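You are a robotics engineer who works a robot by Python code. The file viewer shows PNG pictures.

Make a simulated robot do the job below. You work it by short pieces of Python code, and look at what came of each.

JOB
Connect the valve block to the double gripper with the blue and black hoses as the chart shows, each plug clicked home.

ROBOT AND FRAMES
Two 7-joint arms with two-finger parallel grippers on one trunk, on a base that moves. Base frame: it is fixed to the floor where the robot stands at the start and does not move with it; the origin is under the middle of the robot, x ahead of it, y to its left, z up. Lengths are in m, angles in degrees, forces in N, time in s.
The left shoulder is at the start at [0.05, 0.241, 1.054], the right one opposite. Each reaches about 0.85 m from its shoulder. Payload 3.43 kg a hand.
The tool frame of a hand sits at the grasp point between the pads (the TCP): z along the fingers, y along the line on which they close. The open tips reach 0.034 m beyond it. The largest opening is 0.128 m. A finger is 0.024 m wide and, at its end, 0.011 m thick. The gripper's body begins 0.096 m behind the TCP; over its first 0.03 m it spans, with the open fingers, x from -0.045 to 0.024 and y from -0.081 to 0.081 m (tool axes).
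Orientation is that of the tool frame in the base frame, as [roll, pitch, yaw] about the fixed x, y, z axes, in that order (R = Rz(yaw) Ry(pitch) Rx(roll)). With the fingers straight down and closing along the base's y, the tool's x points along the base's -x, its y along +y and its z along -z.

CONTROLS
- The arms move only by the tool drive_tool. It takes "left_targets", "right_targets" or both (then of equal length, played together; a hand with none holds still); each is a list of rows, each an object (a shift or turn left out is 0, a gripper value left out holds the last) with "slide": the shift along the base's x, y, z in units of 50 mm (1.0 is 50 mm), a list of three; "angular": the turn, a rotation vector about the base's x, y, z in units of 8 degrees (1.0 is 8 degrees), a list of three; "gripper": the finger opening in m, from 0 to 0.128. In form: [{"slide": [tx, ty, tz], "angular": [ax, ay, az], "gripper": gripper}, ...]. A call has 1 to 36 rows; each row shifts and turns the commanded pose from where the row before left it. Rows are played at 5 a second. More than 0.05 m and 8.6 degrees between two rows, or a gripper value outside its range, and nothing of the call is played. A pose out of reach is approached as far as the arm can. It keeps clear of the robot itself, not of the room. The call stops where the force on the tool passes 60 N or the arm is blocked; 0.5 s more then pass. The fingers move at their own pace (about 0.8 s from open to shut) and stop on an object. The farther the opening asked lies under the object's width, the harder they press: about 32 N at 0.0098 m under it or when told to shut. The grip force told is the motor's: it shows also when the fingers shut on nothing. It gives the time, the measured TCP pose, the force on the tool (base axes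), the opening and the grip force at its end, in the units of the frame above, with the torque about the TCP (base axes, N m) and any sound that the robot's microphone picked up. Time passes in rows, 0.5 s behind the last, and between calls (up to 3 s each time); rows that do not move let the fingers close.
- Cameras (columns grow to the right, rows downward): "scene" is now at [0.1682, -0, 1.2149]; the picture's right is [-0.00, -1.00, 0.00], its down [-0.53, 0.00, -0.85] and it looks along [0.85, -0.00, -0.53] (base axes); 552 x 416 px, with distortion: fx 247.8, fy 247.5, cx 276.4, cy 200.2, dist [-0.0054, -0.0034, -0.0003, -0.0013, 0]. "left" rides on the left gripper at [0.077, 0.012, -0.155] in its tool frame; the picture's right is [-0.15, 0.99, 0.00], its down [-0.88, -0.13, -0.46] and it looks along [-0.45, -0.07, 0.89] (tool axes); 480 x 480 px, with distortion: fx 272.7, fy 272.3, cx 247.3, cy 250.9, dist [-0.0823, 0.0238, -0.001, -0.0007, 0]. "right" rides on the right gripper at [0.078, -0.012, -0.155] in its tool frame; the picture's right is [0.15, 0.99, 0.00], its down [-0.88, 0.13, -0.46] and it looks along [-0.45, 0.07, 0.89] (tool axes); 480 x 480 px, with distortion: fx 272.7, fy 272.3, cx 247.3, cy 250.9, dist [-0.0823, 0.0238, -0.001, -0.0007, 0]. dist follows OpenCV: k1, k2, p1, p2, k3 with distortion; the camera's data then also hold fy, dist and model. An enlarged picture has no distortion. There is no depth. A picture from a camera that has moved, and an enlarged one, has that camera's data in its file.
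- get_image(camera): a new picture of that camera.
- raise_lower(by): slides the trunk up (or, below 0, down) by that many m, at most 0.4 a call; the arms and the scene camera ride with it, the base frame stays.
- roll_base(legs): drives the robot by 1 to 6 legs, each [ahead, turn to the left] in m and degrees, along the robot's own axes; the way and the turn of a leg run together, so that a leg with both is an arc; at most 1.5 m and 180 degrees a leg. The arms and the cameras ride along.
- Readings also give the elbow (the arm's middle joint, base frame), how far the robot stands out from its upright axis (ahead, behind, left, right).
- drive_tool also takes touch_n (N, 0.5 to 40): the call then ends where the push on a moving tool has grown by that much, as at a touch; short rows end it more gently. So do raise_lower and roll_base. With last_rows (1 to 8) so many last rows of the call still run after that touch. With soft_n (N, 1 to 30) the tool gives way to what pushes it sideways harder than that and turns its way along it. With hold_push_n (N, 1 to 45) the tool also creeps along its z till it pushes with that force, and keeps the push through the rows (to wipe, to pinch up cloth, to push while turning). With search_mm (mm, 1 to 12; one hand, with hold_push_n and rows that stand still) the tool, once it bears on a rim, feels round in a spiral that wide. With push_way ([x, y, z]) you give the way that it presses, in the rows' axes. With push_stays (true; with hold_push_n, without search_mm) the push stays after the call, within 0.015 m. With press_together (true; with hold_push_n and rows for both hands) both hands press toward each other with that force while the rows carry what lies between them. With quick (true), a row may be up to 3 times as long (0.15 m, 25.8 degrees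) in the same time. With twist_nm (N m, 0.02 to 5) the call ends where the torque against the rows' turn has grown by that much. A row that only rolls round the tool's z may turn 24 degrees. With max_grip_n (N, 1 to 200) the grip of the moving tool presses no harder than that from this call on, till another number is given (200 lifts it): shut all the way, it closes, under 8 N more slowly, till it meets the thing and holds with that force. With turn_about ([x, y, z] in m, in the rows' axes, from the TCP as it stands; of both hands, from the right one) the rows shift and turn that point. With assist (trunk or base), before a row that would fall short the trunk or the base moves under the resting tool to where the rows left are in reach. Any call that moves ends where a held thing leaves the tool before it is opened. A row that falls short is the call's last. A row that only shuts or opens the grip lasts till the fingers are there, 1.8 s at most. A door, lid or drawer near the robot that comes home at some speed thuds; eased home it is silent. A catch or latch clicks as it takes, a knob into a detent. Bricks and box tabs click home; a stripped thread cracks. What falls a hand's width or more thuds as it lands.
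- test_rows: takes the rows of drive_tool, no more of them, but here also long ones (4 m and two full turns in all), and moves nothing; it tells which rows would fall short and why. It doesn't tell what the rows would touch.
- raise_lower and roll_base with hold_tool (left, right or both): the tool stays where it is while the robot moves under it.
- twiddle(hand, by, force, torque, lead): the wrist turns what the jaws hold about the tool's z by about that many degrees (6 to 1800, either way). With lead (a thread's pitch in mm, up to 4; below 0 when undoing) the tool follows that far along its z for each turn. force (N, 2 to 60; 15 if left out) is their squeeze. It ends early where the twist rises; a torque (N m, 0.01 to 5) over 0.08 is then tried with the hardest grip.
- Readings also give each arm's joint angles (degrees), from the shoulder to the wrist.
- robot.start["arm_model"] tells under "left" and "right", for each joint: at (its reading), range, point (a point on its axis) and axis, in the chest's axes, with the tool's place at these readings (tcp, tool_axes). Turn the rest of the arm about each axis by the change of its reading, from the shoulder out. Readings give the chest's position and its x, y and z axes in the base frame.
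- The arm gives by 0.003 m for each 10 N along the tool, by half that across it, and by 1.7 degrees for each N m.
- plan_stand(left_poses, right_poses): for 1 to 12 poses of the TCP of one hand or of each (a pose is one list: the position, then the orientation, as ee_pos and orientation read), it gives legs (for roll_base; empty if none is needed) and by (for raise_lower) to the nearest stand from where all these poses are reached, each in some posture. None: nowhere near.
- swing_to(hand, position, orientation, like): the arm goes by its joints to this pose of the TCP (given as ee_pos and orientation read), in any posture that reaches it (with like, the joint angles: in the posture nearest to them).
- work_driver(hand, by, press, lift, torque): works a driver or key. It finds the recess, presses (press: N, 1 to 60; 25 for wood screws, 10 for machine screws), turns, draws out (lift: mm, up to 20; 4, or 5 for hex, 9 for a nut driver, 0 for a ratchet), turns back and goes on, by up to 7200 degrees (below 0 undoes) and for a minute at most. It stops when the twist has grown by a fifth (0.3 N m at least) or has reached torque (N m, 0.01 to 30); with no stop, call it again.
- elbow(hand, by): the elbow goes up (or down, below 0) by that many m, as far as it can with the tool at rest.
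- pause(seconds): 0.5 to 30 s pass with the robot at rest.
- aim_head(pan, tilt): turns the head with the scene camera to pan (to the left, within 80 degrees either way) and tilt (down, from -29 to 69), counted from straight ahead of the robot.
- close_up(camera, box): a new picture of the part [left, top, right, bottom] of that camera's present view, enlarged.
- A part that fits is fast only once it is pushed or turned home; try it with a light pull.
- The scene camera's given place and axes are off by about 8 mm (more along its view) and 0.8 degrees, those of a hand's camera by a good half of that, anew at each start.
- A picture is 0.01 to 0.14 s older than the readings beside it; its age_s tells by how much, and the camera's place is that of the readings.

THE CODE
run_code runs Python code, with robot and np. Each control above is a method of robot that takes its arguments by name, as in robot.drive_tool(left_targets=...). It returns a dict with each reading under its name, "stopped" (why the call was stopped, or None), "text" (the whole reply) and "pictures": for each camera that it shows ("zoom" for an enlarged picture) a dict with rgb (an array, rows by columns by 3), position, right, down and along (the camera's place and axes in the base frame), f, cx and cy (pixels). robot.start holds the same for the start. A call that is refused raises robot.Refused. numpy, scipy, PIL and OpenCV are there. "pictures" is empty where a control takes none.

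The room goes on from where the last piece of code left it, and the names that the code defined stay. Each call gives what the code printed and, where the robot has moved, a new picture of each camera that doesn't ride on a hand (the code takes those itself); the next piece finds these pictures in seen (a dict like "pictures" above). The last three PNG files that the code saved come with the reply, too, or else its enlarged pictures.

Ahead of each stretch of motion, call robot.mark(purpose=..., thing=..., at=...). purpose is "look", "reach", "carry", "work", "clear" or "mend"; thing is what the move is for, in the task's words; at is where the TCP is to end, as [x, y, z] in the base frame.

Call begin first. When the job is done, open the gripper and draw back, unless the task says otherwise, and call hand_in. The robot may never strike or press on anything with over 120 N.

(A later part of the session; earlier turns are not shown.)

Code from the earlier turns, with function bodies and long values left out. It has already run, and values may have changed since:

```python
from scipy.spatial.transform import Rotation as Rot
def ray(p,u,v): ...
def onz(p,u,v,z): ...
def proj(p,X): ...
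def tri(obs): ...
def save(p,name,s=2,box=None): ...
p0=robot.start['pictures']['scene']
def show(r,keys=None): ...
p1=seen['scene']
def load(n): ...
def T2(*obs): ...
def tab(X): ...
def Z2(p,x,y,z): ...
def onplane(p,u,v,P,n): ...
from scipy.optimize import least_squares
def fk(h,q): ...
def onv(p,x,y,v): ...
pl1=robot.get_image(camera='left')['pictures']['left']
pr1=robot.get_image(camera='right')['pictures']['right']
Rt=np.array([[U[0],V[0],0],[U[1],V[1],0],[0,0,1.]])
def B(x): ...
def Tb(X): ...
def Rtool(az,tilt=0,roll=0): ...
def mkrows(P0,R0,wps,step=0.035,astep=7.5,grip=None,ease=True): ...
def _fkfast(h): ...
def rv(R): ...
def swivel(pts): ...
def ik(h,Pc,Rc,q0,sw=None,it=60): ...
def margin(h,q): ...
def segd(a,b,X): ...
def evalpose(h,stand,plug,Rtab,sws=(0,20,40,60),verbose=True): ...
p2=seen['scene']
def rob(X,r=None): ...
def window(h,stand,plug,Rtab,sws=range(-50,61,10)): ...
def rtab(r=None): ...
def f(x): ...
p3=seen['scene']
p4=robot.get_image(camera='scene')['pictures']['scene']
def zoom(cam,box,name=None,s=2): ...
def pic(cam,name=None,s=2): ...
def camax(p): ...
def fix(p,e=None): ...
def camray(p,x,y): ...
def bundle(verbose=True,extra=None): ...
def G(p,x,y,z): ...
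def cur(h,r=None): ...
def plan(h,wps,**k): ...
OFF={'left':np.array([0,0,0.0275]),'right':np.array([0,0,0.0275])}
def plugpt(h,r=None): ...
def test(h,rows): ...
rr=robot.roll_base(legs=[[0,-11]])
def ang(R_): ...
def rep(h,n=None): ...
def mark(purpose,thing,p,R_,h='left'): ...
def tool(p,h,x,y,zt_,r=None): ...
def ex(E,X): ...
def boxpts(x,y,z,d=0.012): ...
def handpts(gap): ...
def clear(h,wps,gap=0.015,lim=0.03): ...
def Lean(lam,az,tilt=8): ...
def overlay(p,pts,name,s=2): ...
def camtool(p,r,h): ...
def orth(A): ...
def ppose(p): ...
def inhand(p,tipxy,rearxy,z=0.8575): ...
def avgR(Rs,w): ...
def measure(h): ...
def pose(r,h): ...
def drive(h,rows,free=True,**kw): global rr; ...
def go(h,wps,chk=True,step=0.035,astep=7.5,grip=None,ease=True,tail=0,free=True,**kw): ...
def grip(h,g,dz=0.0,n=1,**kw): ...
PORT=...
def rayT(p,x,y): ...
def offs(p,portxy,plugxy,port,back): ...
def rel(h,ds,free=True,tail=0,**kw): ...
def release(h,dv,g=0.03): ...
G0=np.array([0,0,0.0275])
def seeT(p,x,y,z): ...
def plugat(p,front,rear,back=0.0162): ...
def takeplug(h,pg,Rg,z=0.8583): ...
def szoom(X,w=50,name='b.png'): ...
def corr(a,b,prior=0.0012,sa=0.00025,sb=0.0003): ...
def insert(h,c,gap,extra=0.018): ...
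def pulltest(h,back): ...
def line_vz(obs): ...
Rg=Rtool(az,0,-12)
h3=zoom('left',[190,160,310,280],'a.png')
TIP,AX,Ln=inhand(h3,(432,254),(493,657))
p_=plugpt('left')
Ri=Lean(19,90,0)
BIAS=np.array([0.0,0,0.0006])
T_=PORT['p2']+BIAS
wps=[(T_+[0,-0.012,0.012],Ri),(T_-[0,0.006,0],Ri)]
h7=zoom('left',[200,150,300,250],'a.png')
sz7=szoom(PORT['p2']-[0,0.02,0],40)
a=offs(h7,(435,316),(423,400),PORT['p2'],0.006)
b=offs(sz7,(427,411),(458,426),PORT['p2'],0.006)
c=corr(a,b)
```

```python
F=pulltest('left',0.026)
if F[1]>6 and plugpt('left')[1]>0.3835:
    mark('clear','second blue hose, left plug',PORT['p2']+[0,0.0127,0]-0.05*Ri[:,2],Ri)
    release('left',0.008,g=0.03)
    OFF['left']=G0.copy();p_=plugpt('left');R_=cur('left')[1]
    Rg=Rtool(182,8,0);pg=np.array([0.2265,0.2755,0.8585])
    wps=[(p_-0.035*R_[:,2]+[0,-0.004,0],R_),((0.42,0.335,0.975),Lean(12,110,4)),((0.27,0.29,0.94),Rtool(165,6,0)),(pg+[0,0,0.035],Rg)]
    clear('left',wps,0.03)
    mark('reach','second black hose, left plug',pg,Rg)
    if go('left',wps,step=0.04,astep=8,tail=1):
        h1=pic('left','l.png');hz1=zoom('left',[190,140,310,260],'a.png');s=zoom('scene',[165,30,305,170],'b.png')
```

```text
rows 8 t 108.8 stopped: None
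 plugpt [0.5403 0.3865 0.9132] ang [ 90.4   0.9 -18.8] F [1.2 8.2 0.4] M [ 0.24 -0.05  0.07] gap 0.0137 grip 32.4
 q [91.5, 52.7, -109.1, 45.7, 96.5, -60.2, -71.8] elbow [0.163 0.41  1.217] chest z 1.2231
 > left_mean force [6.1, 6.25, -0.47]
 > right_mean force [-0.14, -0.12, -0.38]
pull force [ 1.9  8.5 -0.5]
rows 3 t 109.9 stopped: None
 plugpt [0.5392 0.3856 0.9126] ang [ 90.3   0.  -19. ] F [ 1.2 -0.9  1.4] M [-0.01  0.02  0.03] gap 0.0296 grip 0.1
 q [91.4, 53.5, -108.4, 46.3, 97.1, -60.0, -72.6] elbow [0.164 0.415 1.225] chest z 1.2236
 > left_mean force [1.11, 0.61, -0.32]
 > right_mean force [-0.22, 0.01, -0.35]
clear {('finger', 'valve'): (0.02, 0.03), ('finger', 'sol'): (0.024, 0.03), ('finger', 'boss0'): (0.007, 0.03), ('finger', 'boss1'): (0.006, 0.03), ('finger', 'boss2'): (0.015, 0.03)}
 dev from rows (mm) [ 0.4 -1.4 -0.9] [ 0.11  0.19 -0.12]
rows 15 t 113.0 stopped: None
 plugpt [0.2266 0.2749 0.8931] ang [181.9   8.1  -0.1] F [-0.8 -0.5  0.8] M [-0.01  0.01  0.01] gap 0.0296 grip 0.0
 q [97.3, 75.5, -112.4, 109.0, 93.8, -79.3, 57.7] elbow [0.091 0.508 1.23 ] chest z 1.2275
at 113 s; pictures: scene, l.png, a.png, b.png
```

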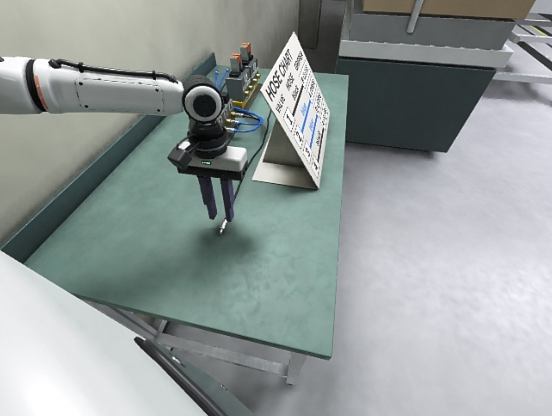

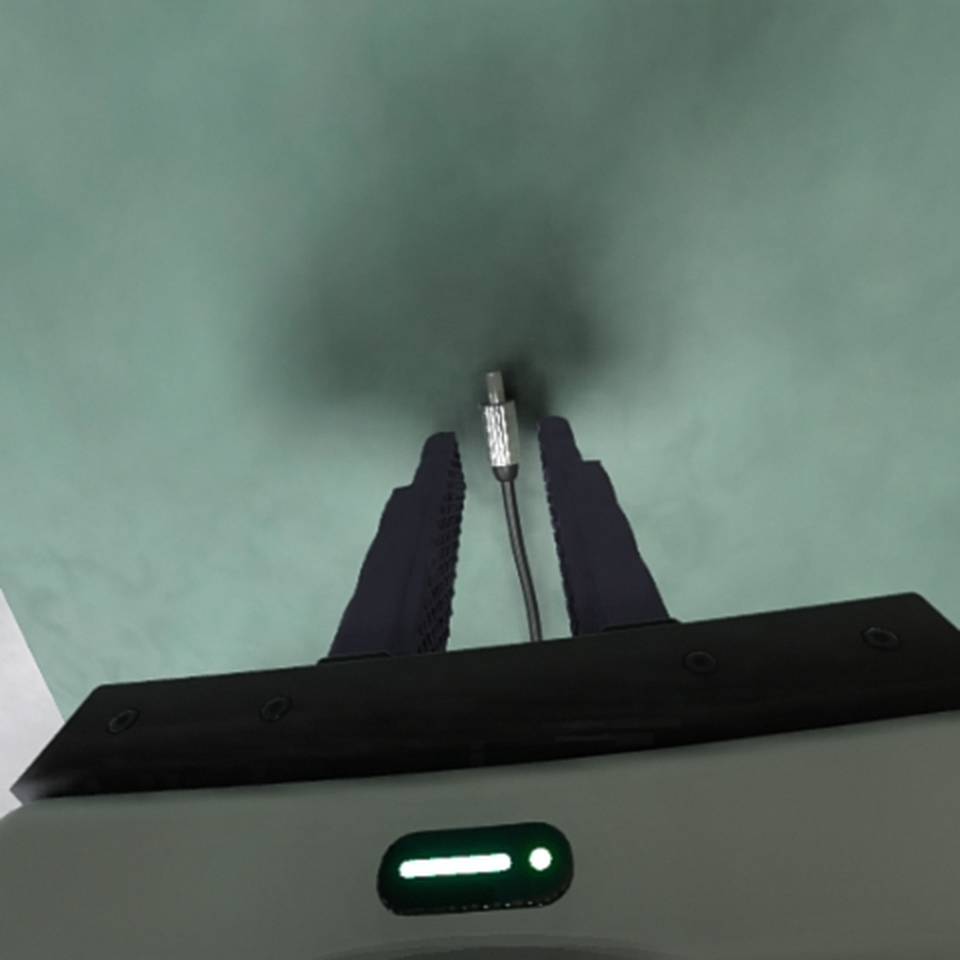

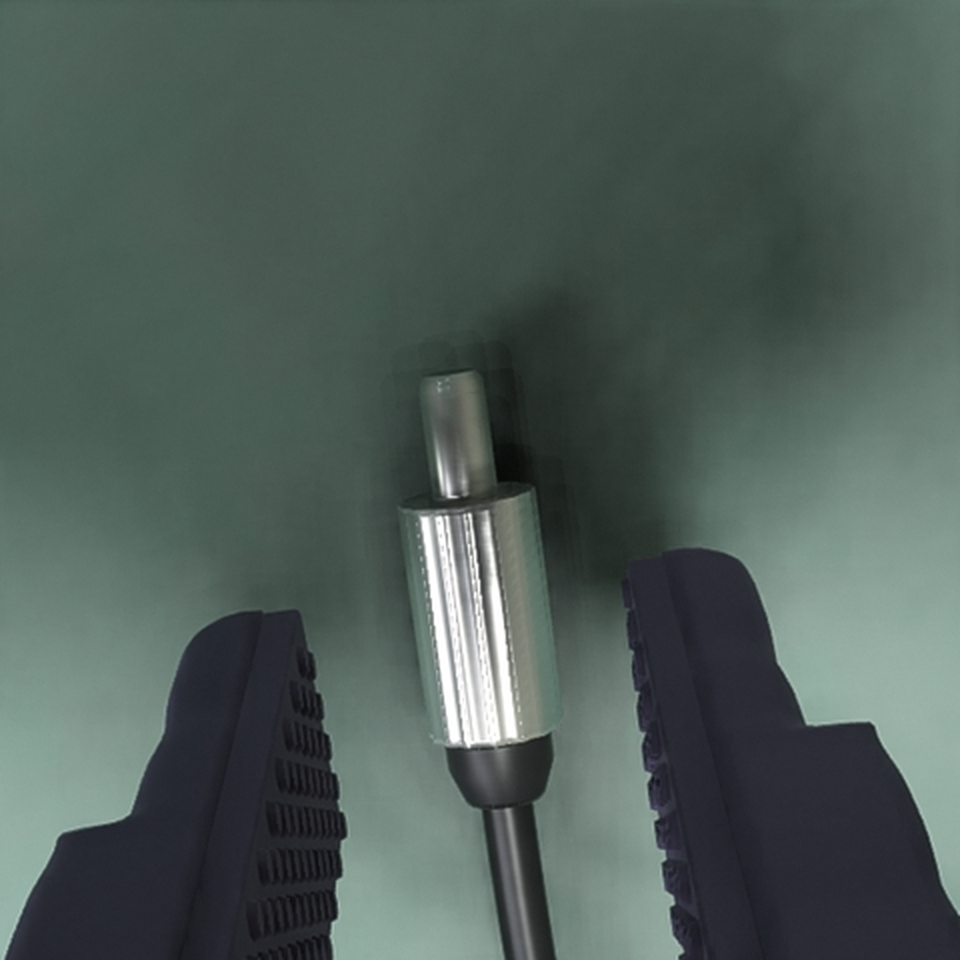

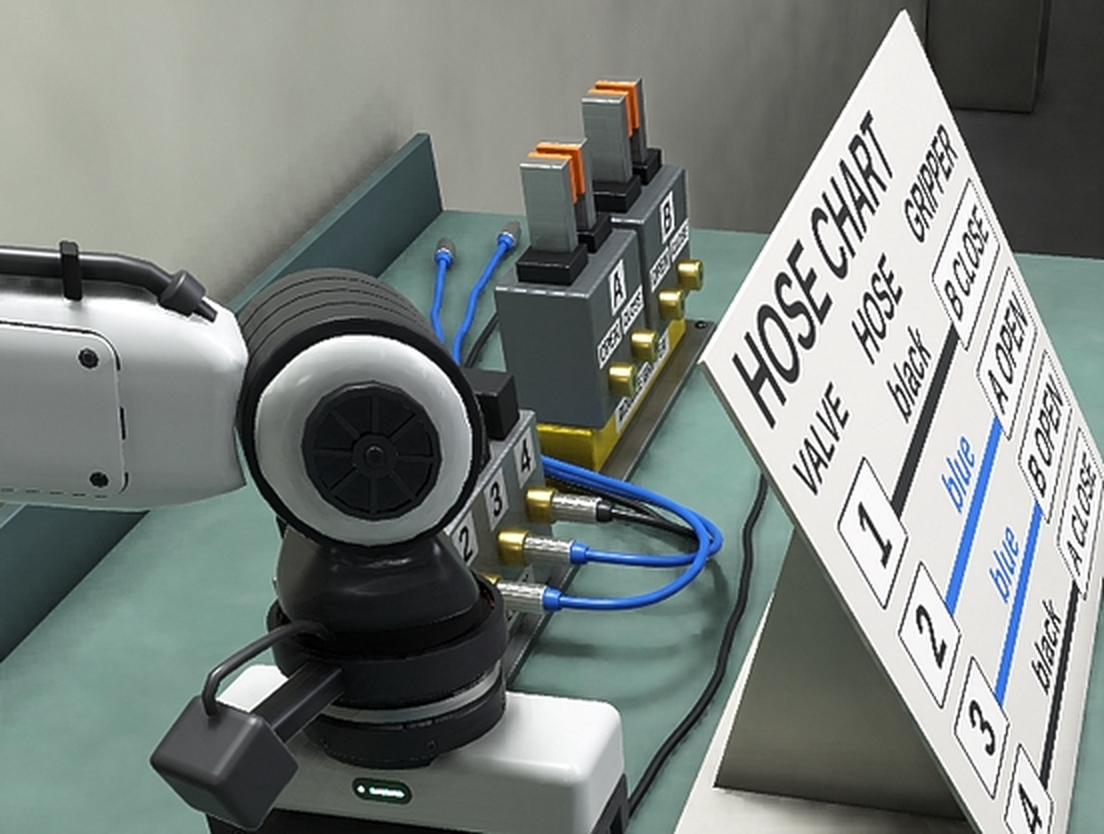

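```python
print('right plugs now',G(s,507,238,0.8575),G(s,444,252,0.8575))
pg,az=plugat(hz1,(467,496),(497,729));Rg=Rtool(az,8,0)
takeplug('left',pg,Rg)
grip('left',0.0,dz=0.0004,n=4,free=False)
h3=zoom('left',[190,160,310,280],'a.png')
```

```text
right plugs now [1.1294 0.5917 0.8575] [1.0917 0.6331 0.8575]
front [0.2105 0.2754 0.8575] len 0.0259 az 180.85271569640815
 dev from rows (mm) [0.7 0.6 1.6] [-0.3  -0.01 -0.32]
rows 3 t 114.0 stopped: None
 plugpt [0.227  0.2759 0.864 ] ang [180.7   8.    0.1] F [-0.1 -0.3 -0.2] M [-0.01  0.03 -0.01] gap 0.0296 grip 0.0
 q [93.6, 74.6, -113.4, 107.4, 91.9, -74.8, 55.7] elbow [0.093 0.506 1.225] chest z 1.2274
rows 6 t 115.6 stopped: stopped in row 6 (left hand): the force on the tool changed by as much as was asked; the commanded pose now lies on the row's line, as far along as the tool got
 plugpt [0.2275 0.2756 0.8583] ang [180.6   8.    0.3] F [0.  0.1 0.2] M [ 0.01 -0.   -0.06] gap 0.0296 grip 0.0
 q [96.8, 73.8, -118.0, 107.2, 92.5, -73.1, 55.8] elbow [0.097 0.503 1.228] chest z 1.2248
rows 5 t 117.2 stopped: None
 plugpt [0.2275 0.2757 0.8583] ang [180.6   8.    0.3] F [ 0.2  0.4 -0.3] M [-0.01  0.   -0.02] gap 0.0134 grip 32.2
 q [96.8, 73.8, -118.0, 107.2, 92.6, -73.1, 55.8] elbow [0.097 0.503 1.228] chest z 1.2248
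 > left_mean force [-0.07, -0.03, 0.21]
 > right_mean force [0.22, 0.03, 0.01]
at 117 s; pictures: scene, a.png
```

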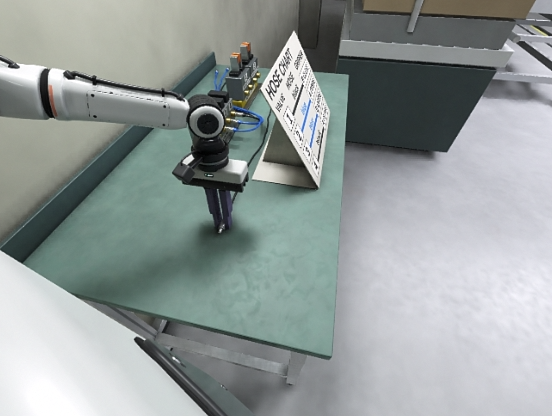

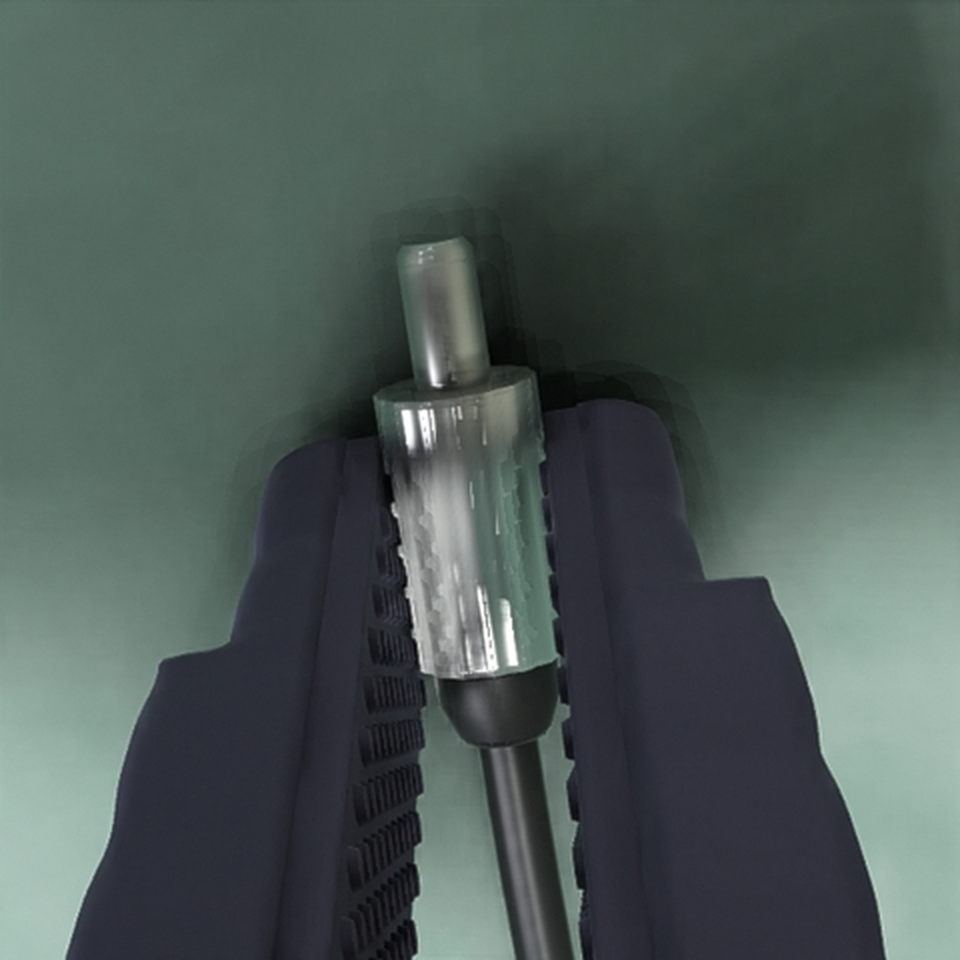

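```python
TIP,AX,Ln=inhand(h3,(433,246),(492,657));print(TIP,AX,Ln,np.degrees(np.arcsin(AX[1:])))
OFF['left']=np.array([0.0301,0.0004,0.0326]);p_=plugpt('left')
Ri=Lean(10,90,8);T_=PORT['p1']+[0.0003,0,0.0008]
mark('carry','second black hose, left plug',T_-[0,0.006,0],Ri)
wps=[(p_+[0.003,0.003,0.03],Rg),((0.26,0.325,0.95),Rtool(135,8,0)),((0.37,0.355,0.96),Lean(3,97,8)),((0.47,0.355,0.945),Ri),(T_+[0,-0.014,0.01],Ri),(T_-[0,0.006,0],Ri)]
clear('left',wps)
if go('left',wps,step=0.03,astep=7.5,tail=1):
    h5=pic('left','l.png');h7=zoom('left',[200,150,300,250],'a.png');sz7=szoom(PORT['p1']-[0,0.02,0],40)
```

```text
[0.0292 0.0006 0.0323] [0.9903 0.0078 0.139 ] 0.038650491176923665 [0.446  7.9896]
clear {('finger', 'boss0'): (0.023, 1.0), ('finger', 'boss1'): (0.028, 1.0)}
 dev from rows (mm) [1.  1.2 1.2] [-0.08 -0.3   0.27]
rows 19 t 121.3 stopped: None
 plugpt [0.4938 0.3688 0.9127] ang [ 90.1   8.  -10.1] F [-0.4 -0.5 -0.2] M [ 0.    0.01 -0.03] gap 0.0134 grip 31.8
 q [94.2, 50.6, -111.5, 52.0, 91.6, -71.5, -62.7] elbow [0.171 0.397 1.231] chest z 1.2237
at 121 s; pictures: scene, l.png, a.png, b.png
```

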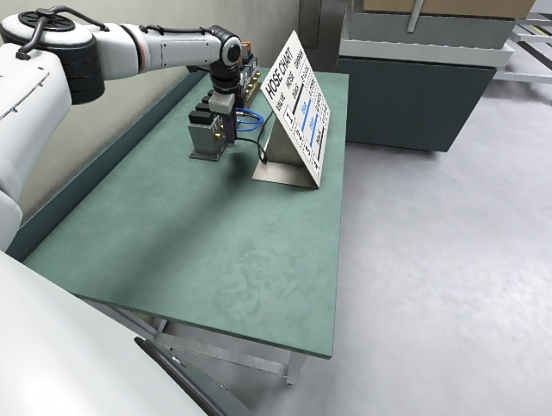

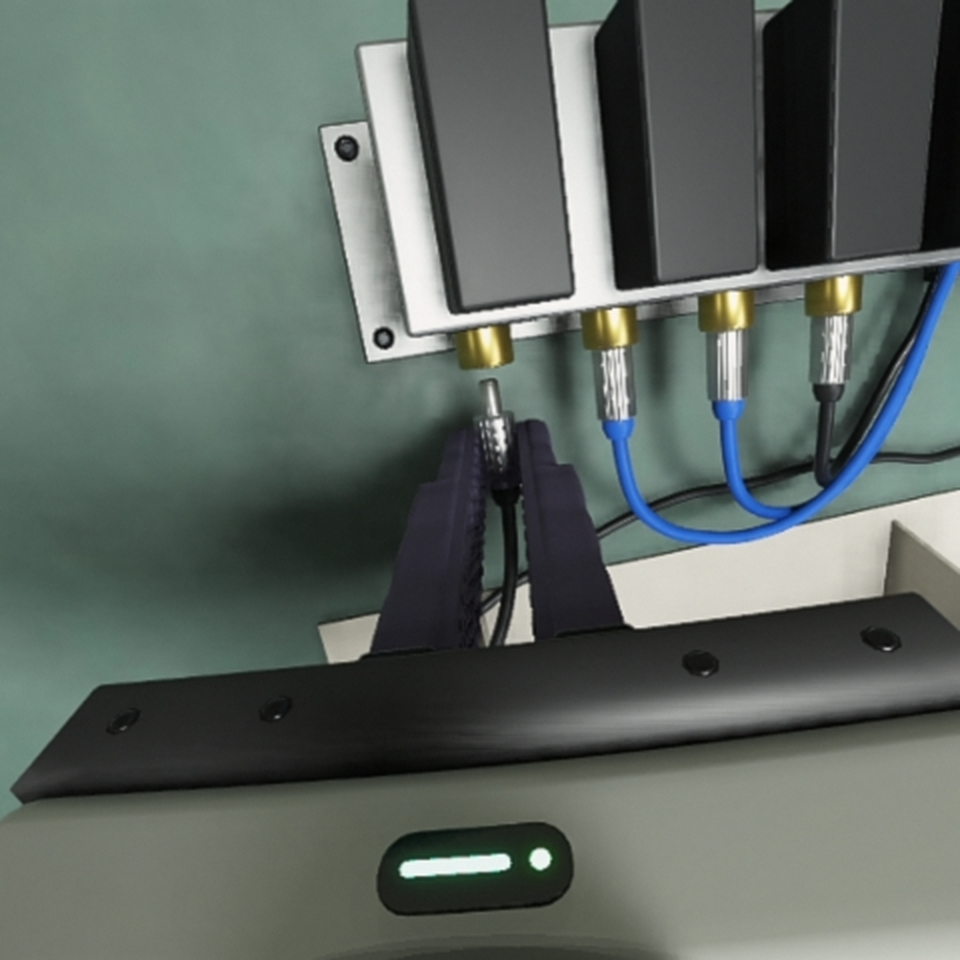

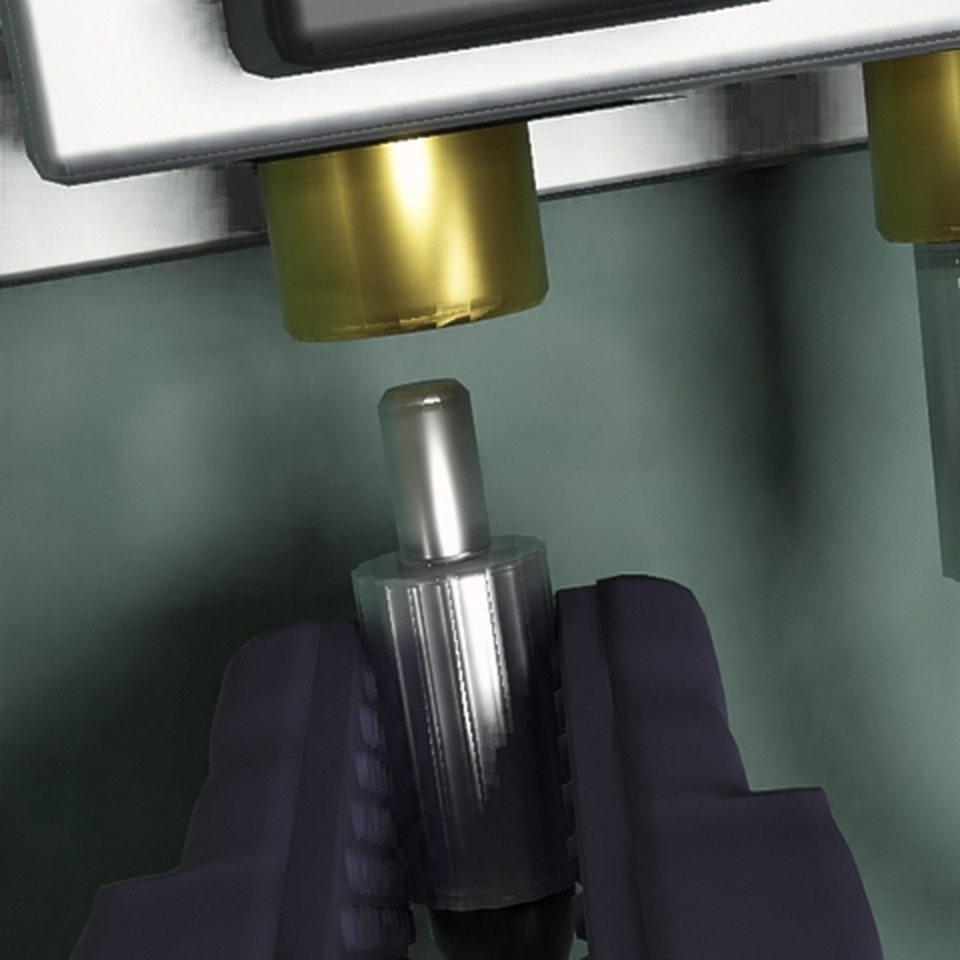

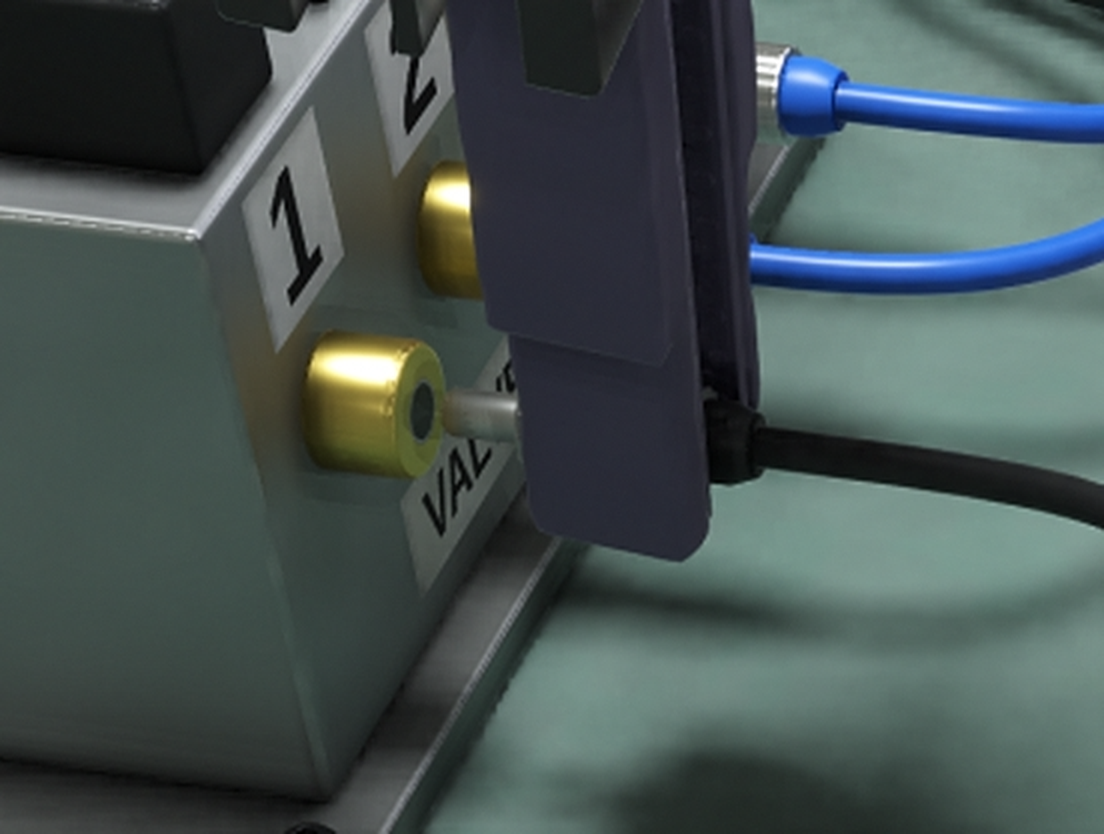

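```python
a=offs(h7,(417.5,310),(423,389),PORT['p1'],0.006);b=offs(sz7,(421,411),(450,412),PORT['p1'],0.006);c=corr(a,b)
mark('work','second black hose, left plug into valve port 1',PORT['p1']+[0,0.0127,0],Ri)
insert('left',c,-a[2],extra=0.016)
if 'snap' in str(rr.get('heard')):
    F=pulltest('left',0.025)
h8=zoom('left',[200,150,300,250],'a.png');sz8=szoom(PORT['p1']-[0,0.06,0],110)
```

```text
(array([0.9913, 0.1315]), -0.0004488701031762199, np.float64(-0.005789673616163726)) (array([0.5894, 0.8079]), 0.0003524952632561383, np.float64(-0.004407770405100986)) offset du,dz [-0.0005  0.0007]
rows 12 t 124.0 stopped: None
 plugpt [0.494  0.3878 0.9116] ang [ 89.7   6.4 -10.2] F [  0.2 -19.1  -2.3] M [-0.51 -0.03 -0.07] gap 0.0134 grip 32.9
 q [93.5, 53.3, -110.0, 51.5, 92.5, -70.8, -66.7] elbow [0.164 0.412 1.229] chest z 1.2226
 > heard snap
rows 8 t 125.7 stopped: None
 plugpt [0.4936 0.387  0.9124] ang [ 90.4   8.8 -10.4] F [ 4.6 10.2 -0.6] M [ 0.26 -0.11 -0.11] gap 0.0134 grip 31.9
 q [93.4, 51.8, -110.4, 51.7, 90.0, -71.8, -63.6] elbow [0.164 0.407 1.226] chest z 1.2235
 > left_mean force [8.67, 6.44, -0.36]
 > right_mean force [-0.53, 0.11, 0.05]
pull force [ 4.  10.  -0.4]
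at 126 s; pictures: scene, a.png, b.png
```

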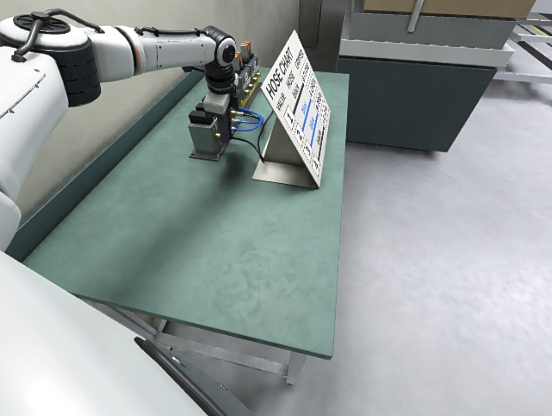

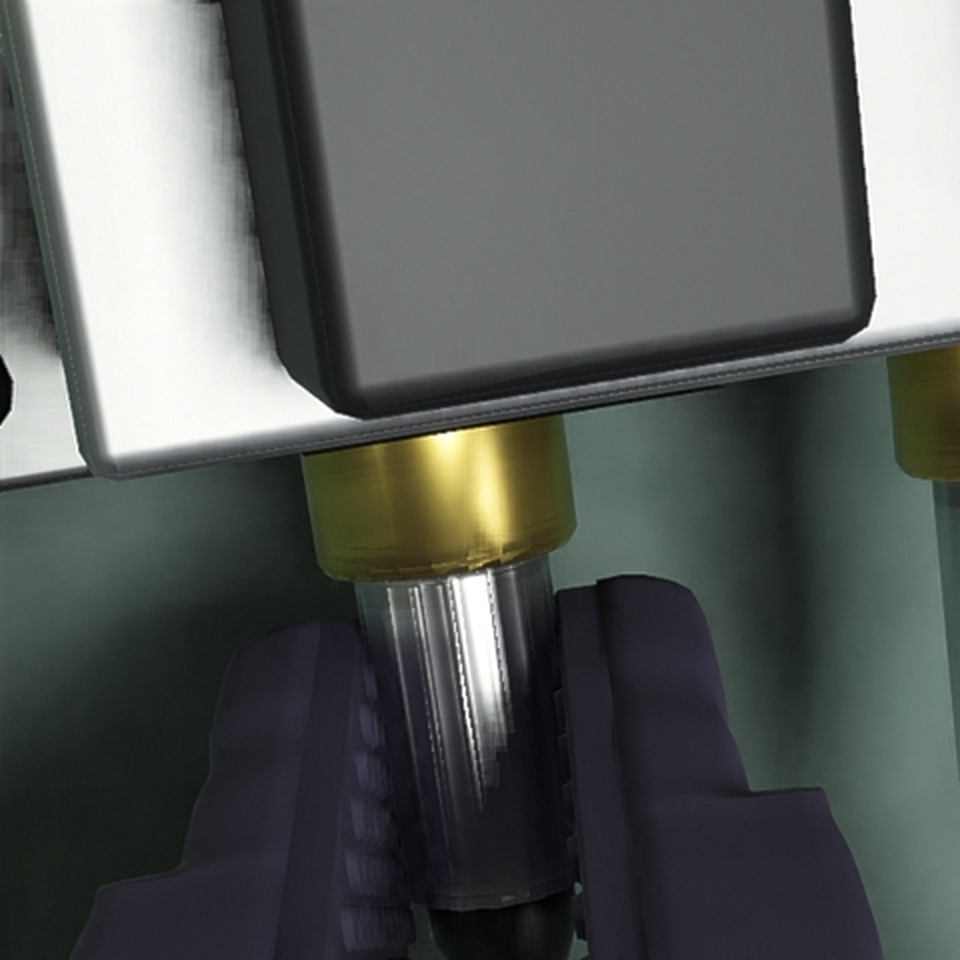

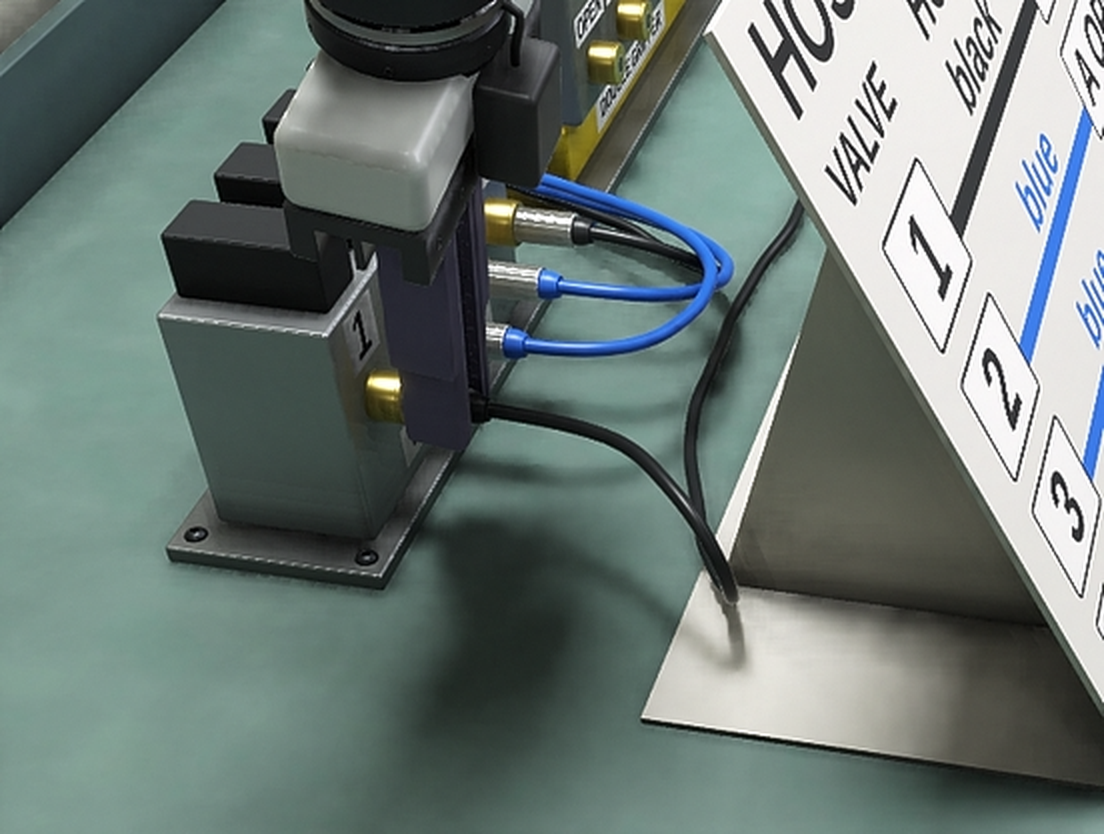

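```python
mark('clear','second black hose, left plug',(0.22,0.09,1.19),Rtool(157))
release('left',0.0095,g=0.03)
OFF['left']=G0.copy();p_=plugpt('left');R_=cur('left')[1]
u_,v_,h_=rtab();Rz=Rot.from_euler('z',h_,degrees=True).as_matrix()
home=np.array([u_,v_,0])+Rz@np.array([0.41,0.17,1.19]);print(home)
wps=[(p_-0.04*R_[:,2]+[0,-0.003,0],R_),((0.36,0.33,1.07),Lean(5,105,4)),((0.24,0.22,1.16),Rtool(135)),(home,Rtool(h_+180))]
clear('left',wps,0.03)
go('left',wps,step=0.045,astep=8.2)
s=zoom('scene',[165,30,305,170],'b.png')
def triT(*obs):
    X,res=tri([(fix(p),x,y) for p,x,y in obs]);return Tb(X).round(3),res.round(3)
p5=pic('scene','a.png',2.5)
print('machine bottom right',triT((p0,541.5,224),(p3,332,196),(p4,508,174.5),(p5,447,152)))
print('machine back-left bottom',triT((p1,527,355.5),(pr1,44,182.5),(p2,507,374),(pl1,13.5,242)))
```

```text
rows 3 t 126.8 stopped: None
 plugpt [0.4924 0.3881 0.911 ] ang [ 90.1   8.  -10. ] F [-0.9 -1.2 -0.3] M [ 0.05 -0.05 -0.04] gap 0.0296 grip 0.1
 q [93.2, 52.4, -109.8, 51.5, 90.7, -71.7, -64.9] elbow [0.165 0.409 1.226] chest z 1.2243
 > left_mean force [0.96, -0.17, 0.16]
 > right_mean force [0.07, 0.1, -0.07]
[0.1857 0.0687 1.19  ]
clear {('finger', 'valve'): (0.02, 0.02), ('finger', 'sol'): (0.024, 0.02), ('finger', 'boss0'): (0.006, 0.02), ('finger', 'boss1'): (0.013, 0.02)}
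 dev from rows (mm) [ 1.5 -1.8  0.5] [0.05 0.04 0.38]
rows 14 t 130.1 stopped: None
 plugpt [0.1864 0.0679 1.1902] ang [156.6   0.   -0. ] F [-0.2 -0.3 -0.5] M [-0.02  0.03  0.  ] gap 0.0296 grip 0.0
 q [129.1, 38.0, -99.3, 97.5, 122.5, -101.1, 60.7] elbow [0.139 0.357 1.384] chest z 1.2259
machine bottom right (array([ 1.8  , -0.934,  0.084]), array([0.   , 0.001, 0.   , 0.001]))
machine back-left bottom (array([1.786, 0.044, 0.094]), array([0.003, 0.004, 0.003, 0.002]))
at 130 s; pictures: scene, b.png, a.png
```

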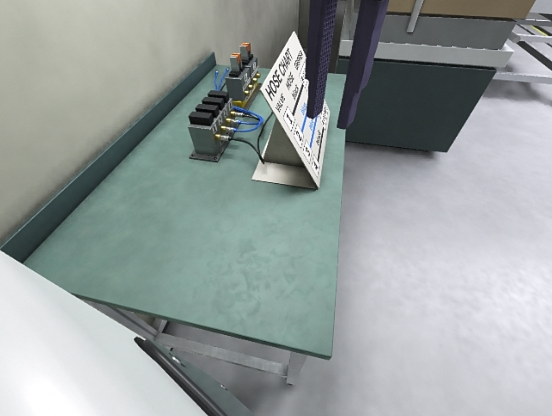

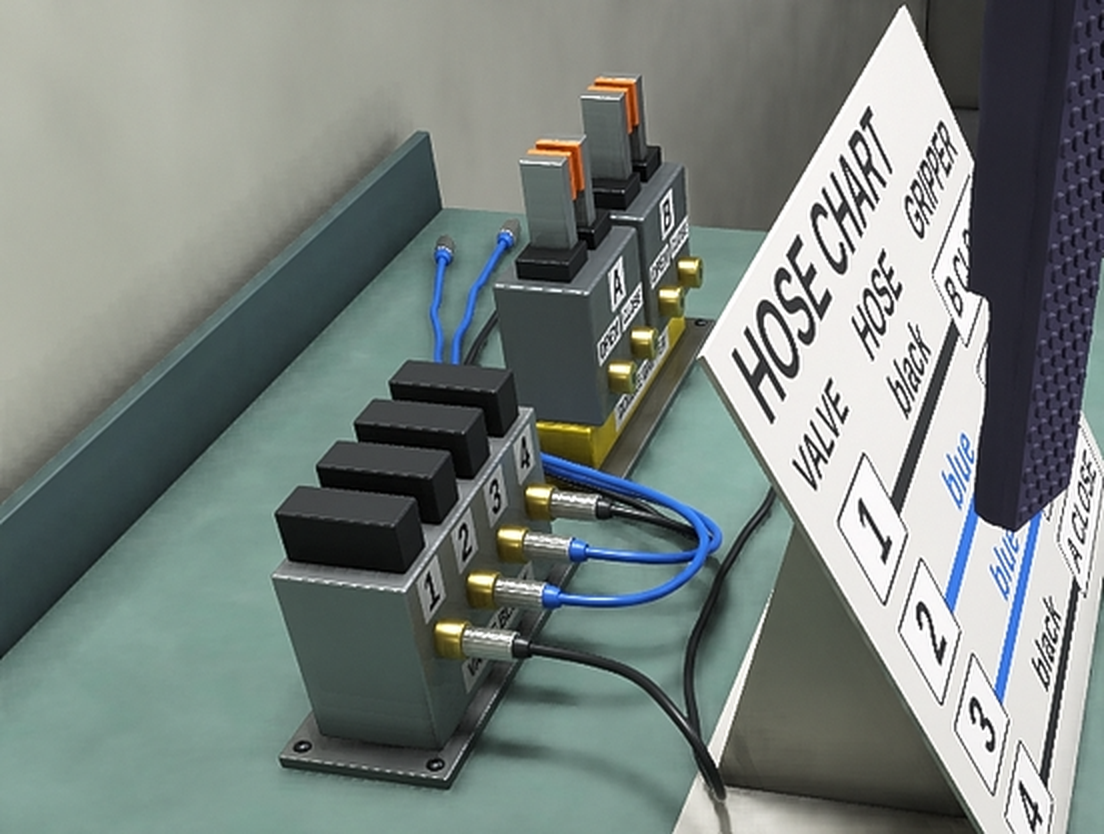

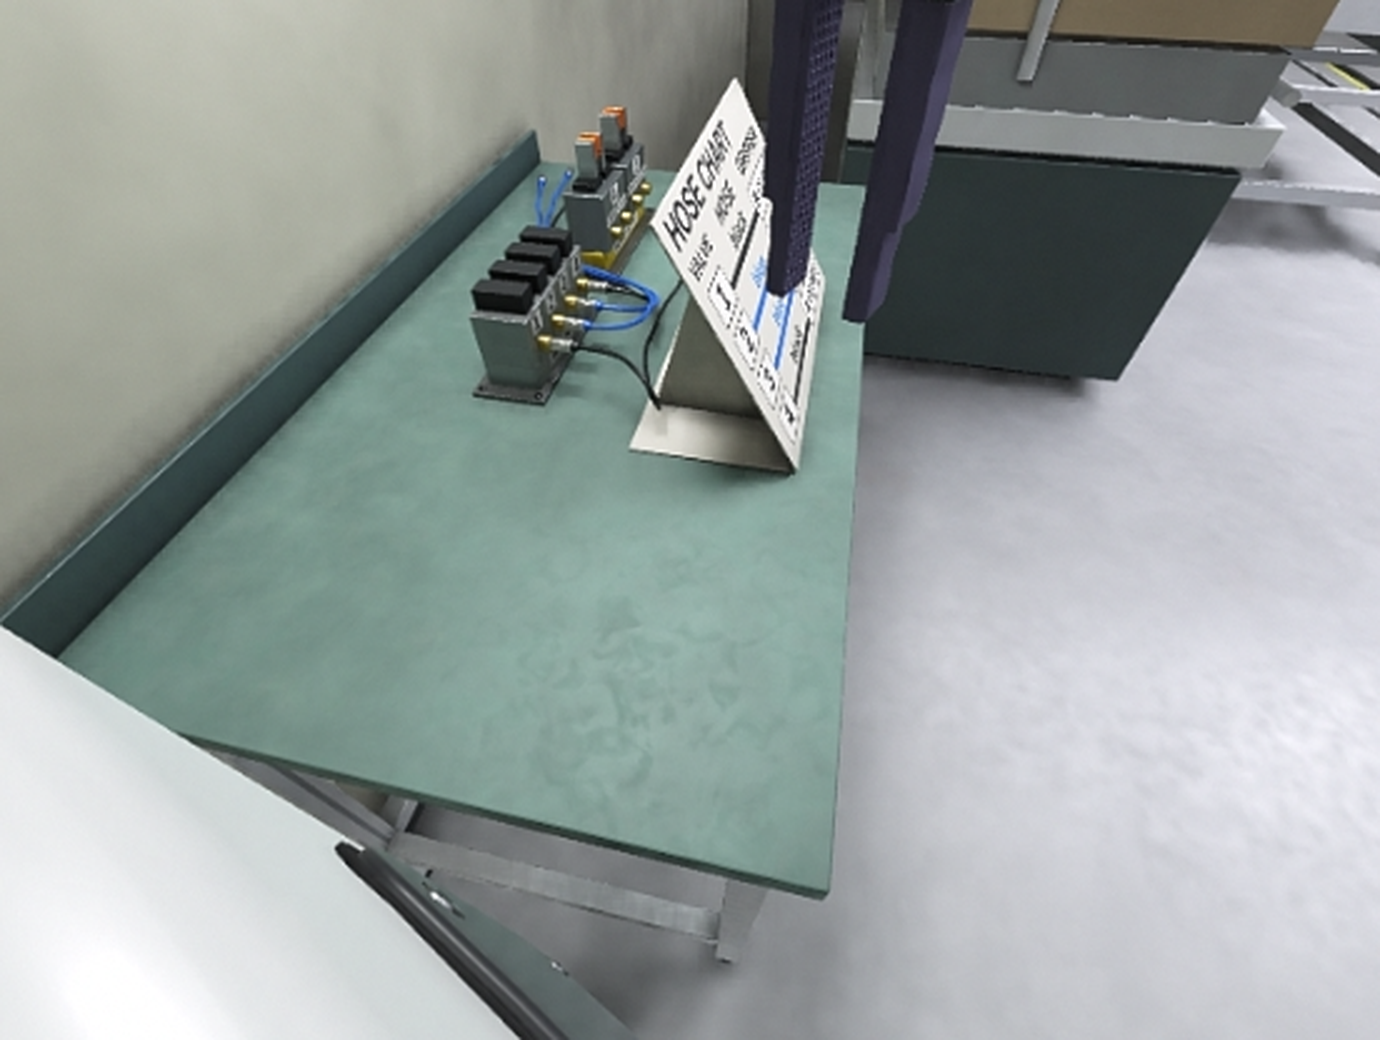

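```python
print('post foot',triT((p0,494.4,96.5),(p3,272,117),(p4,485.6,41),(p5,410.4,32.6)))
print('tray corner',triT((p3,346,122),(p5,514,51)))
print('tan corner low',triT((p3,340,98),(p5,526.5,19)))
print('body top right',triT((p3,339,133),(p5,496.5,68.5)))
save(p3,'a.png',5,box=(190,0,400,210));save(p0,'b.png',5,box=(380,0,552,170))
for n,uv in dict(postTop=(267,0),tanTopNearL=(224,82),tanTopNearR=(340,75),pole2=(245,64),pole2top=(244,0)).items():
    o,d=ray(fix(p3),*uv);o=Tb(o);d=Rt.T@d;print(n,[(o+d*(uu-o[0])/d[0]).round(2).tolist() for uu in (1.83,2.2,2.6)])
```

```text
post foot (array([ 1.762, -0.34 ,  0.899]), array([0.003, 0.007, 0.004, 0.002]))
tray corner (array([ 1.072, -0.574,  1.025]), array([0.009, 0.009]))
tan corner low (array([ 1.009, -0.507,  1.144]), array([0.007, 0.007]))
body top right (array([ 1.293, -0.662,  0.891]), array([0.004, 0.004]))
postTop [[1.83, -0.34, 1.59], [2.2, -0.41, 1.63], [2.6, -0.49, 1.68]]
tanTopNearL [[1.83, -0.02, 1.14], [2.2, -0.03, 1.09], [2.6, -0.04, 1.04]]
tanTopNearR [[1.83, -0.88, 1.15], [2.2, -1.06, 1.11], [2.6, -1.25, 1.07]]
pole2 [[1.83, -0.17, 1.24], [2.2, -0.21, 1.22], [2.6, -0.26, 1.19]]
pole2top [[1.83, -0.19, 1.59], [2.2, -0.24, 1.63], [2.6, -0.28, 1.68]]
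at 130 s; pictures: a.png, b.png
```

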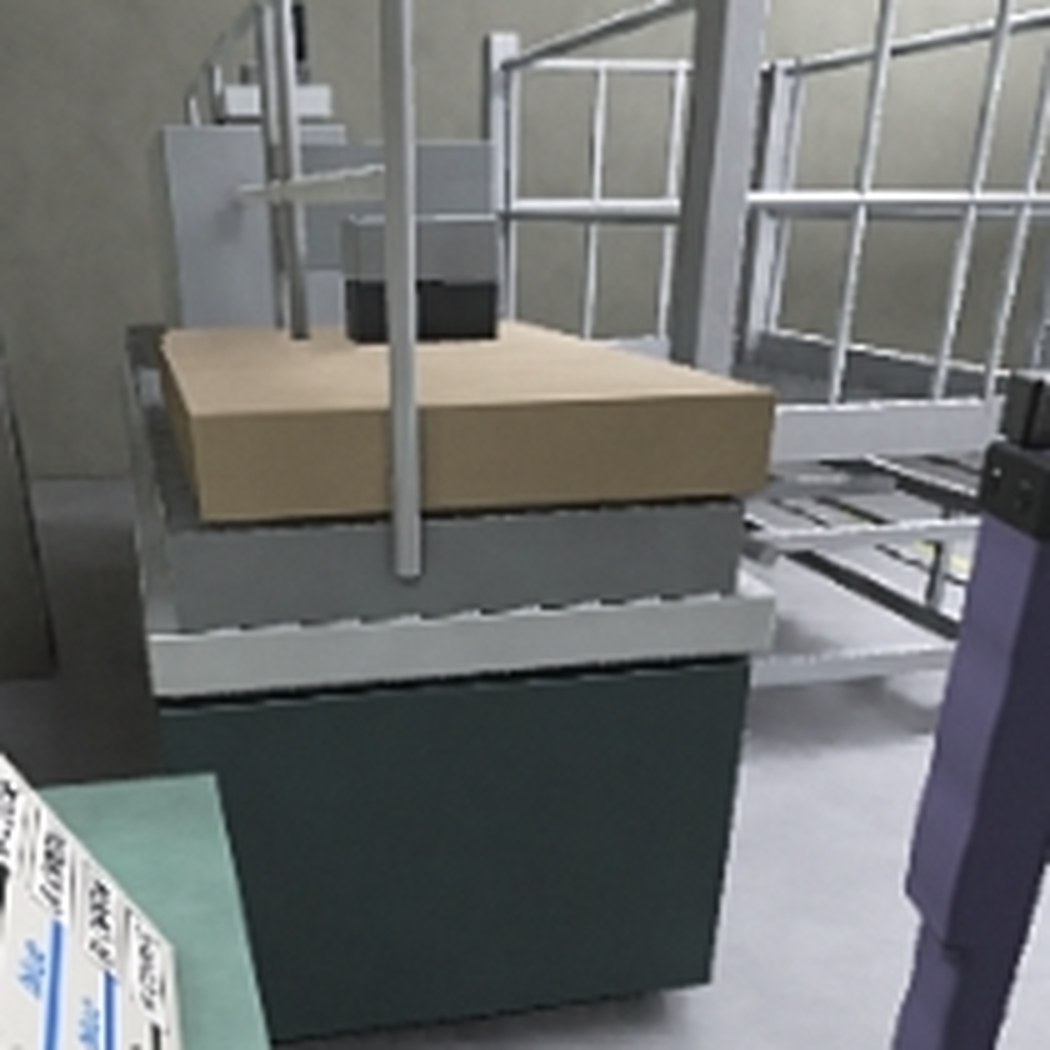

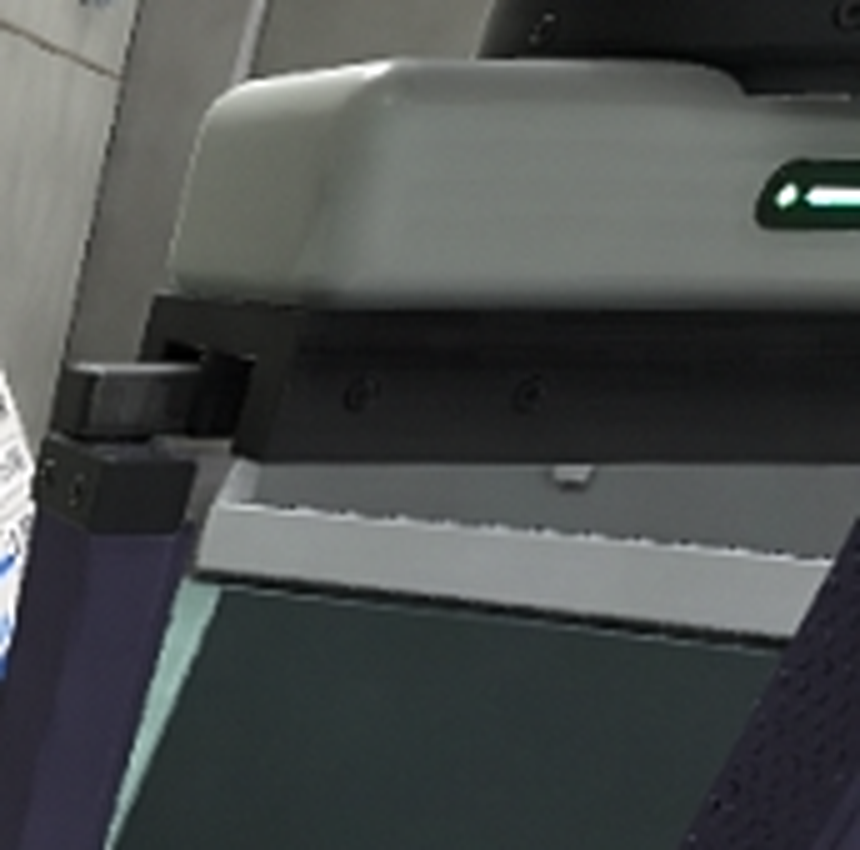

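```python
s0=rtab();h0=-106;Rarc=0.43;goal=np.array([1.07,-0.52])
def f(x):
    h,L=x;a=np.radians(h0);b=np.radians(h)
    return s0[:2]+Rarc*np.array([np.sin(b)-np.sin(a),np.cos(a)-np.cos(b)])+L*np.array([np.cos(b),np.sin(b)])-goal
h,L=least_squares(f,[-4,1.0]).x
legs=[[0,float(h0-s0[2])],[float(Rarc*np.radians(h-h0)),float(h-h0)],[float(L),0]];print(s0,legs)
robot.mark(purpose='reach',thing='right plugs of the hoses',at=[float(x) for x in B([1.46,-0.72,1.245])])
rr=robot.roll_base(legs=legs);show(rr,['stopped','robot x','cut','heard','stands']);print(rtab())
p6=pic('scene','a.png',2.5);pl6=pic('left','l.png')
```

```text
[ -0.258    0.0771 -23.6   ] [[0, -82.4], [0.7729899761467012, 102.99782148633524], [0.9384456336432438, 0]]
stopped None
robot x, y, heading [1.1894, -1.1726, -34.2]
stands out [0.456, 0.28, 0.483, 0.48]
cut short leg 2
[ 1.0786 -0.5191 -2.7   ]
at 143 s; pictures: scene, a.png, l.png
```

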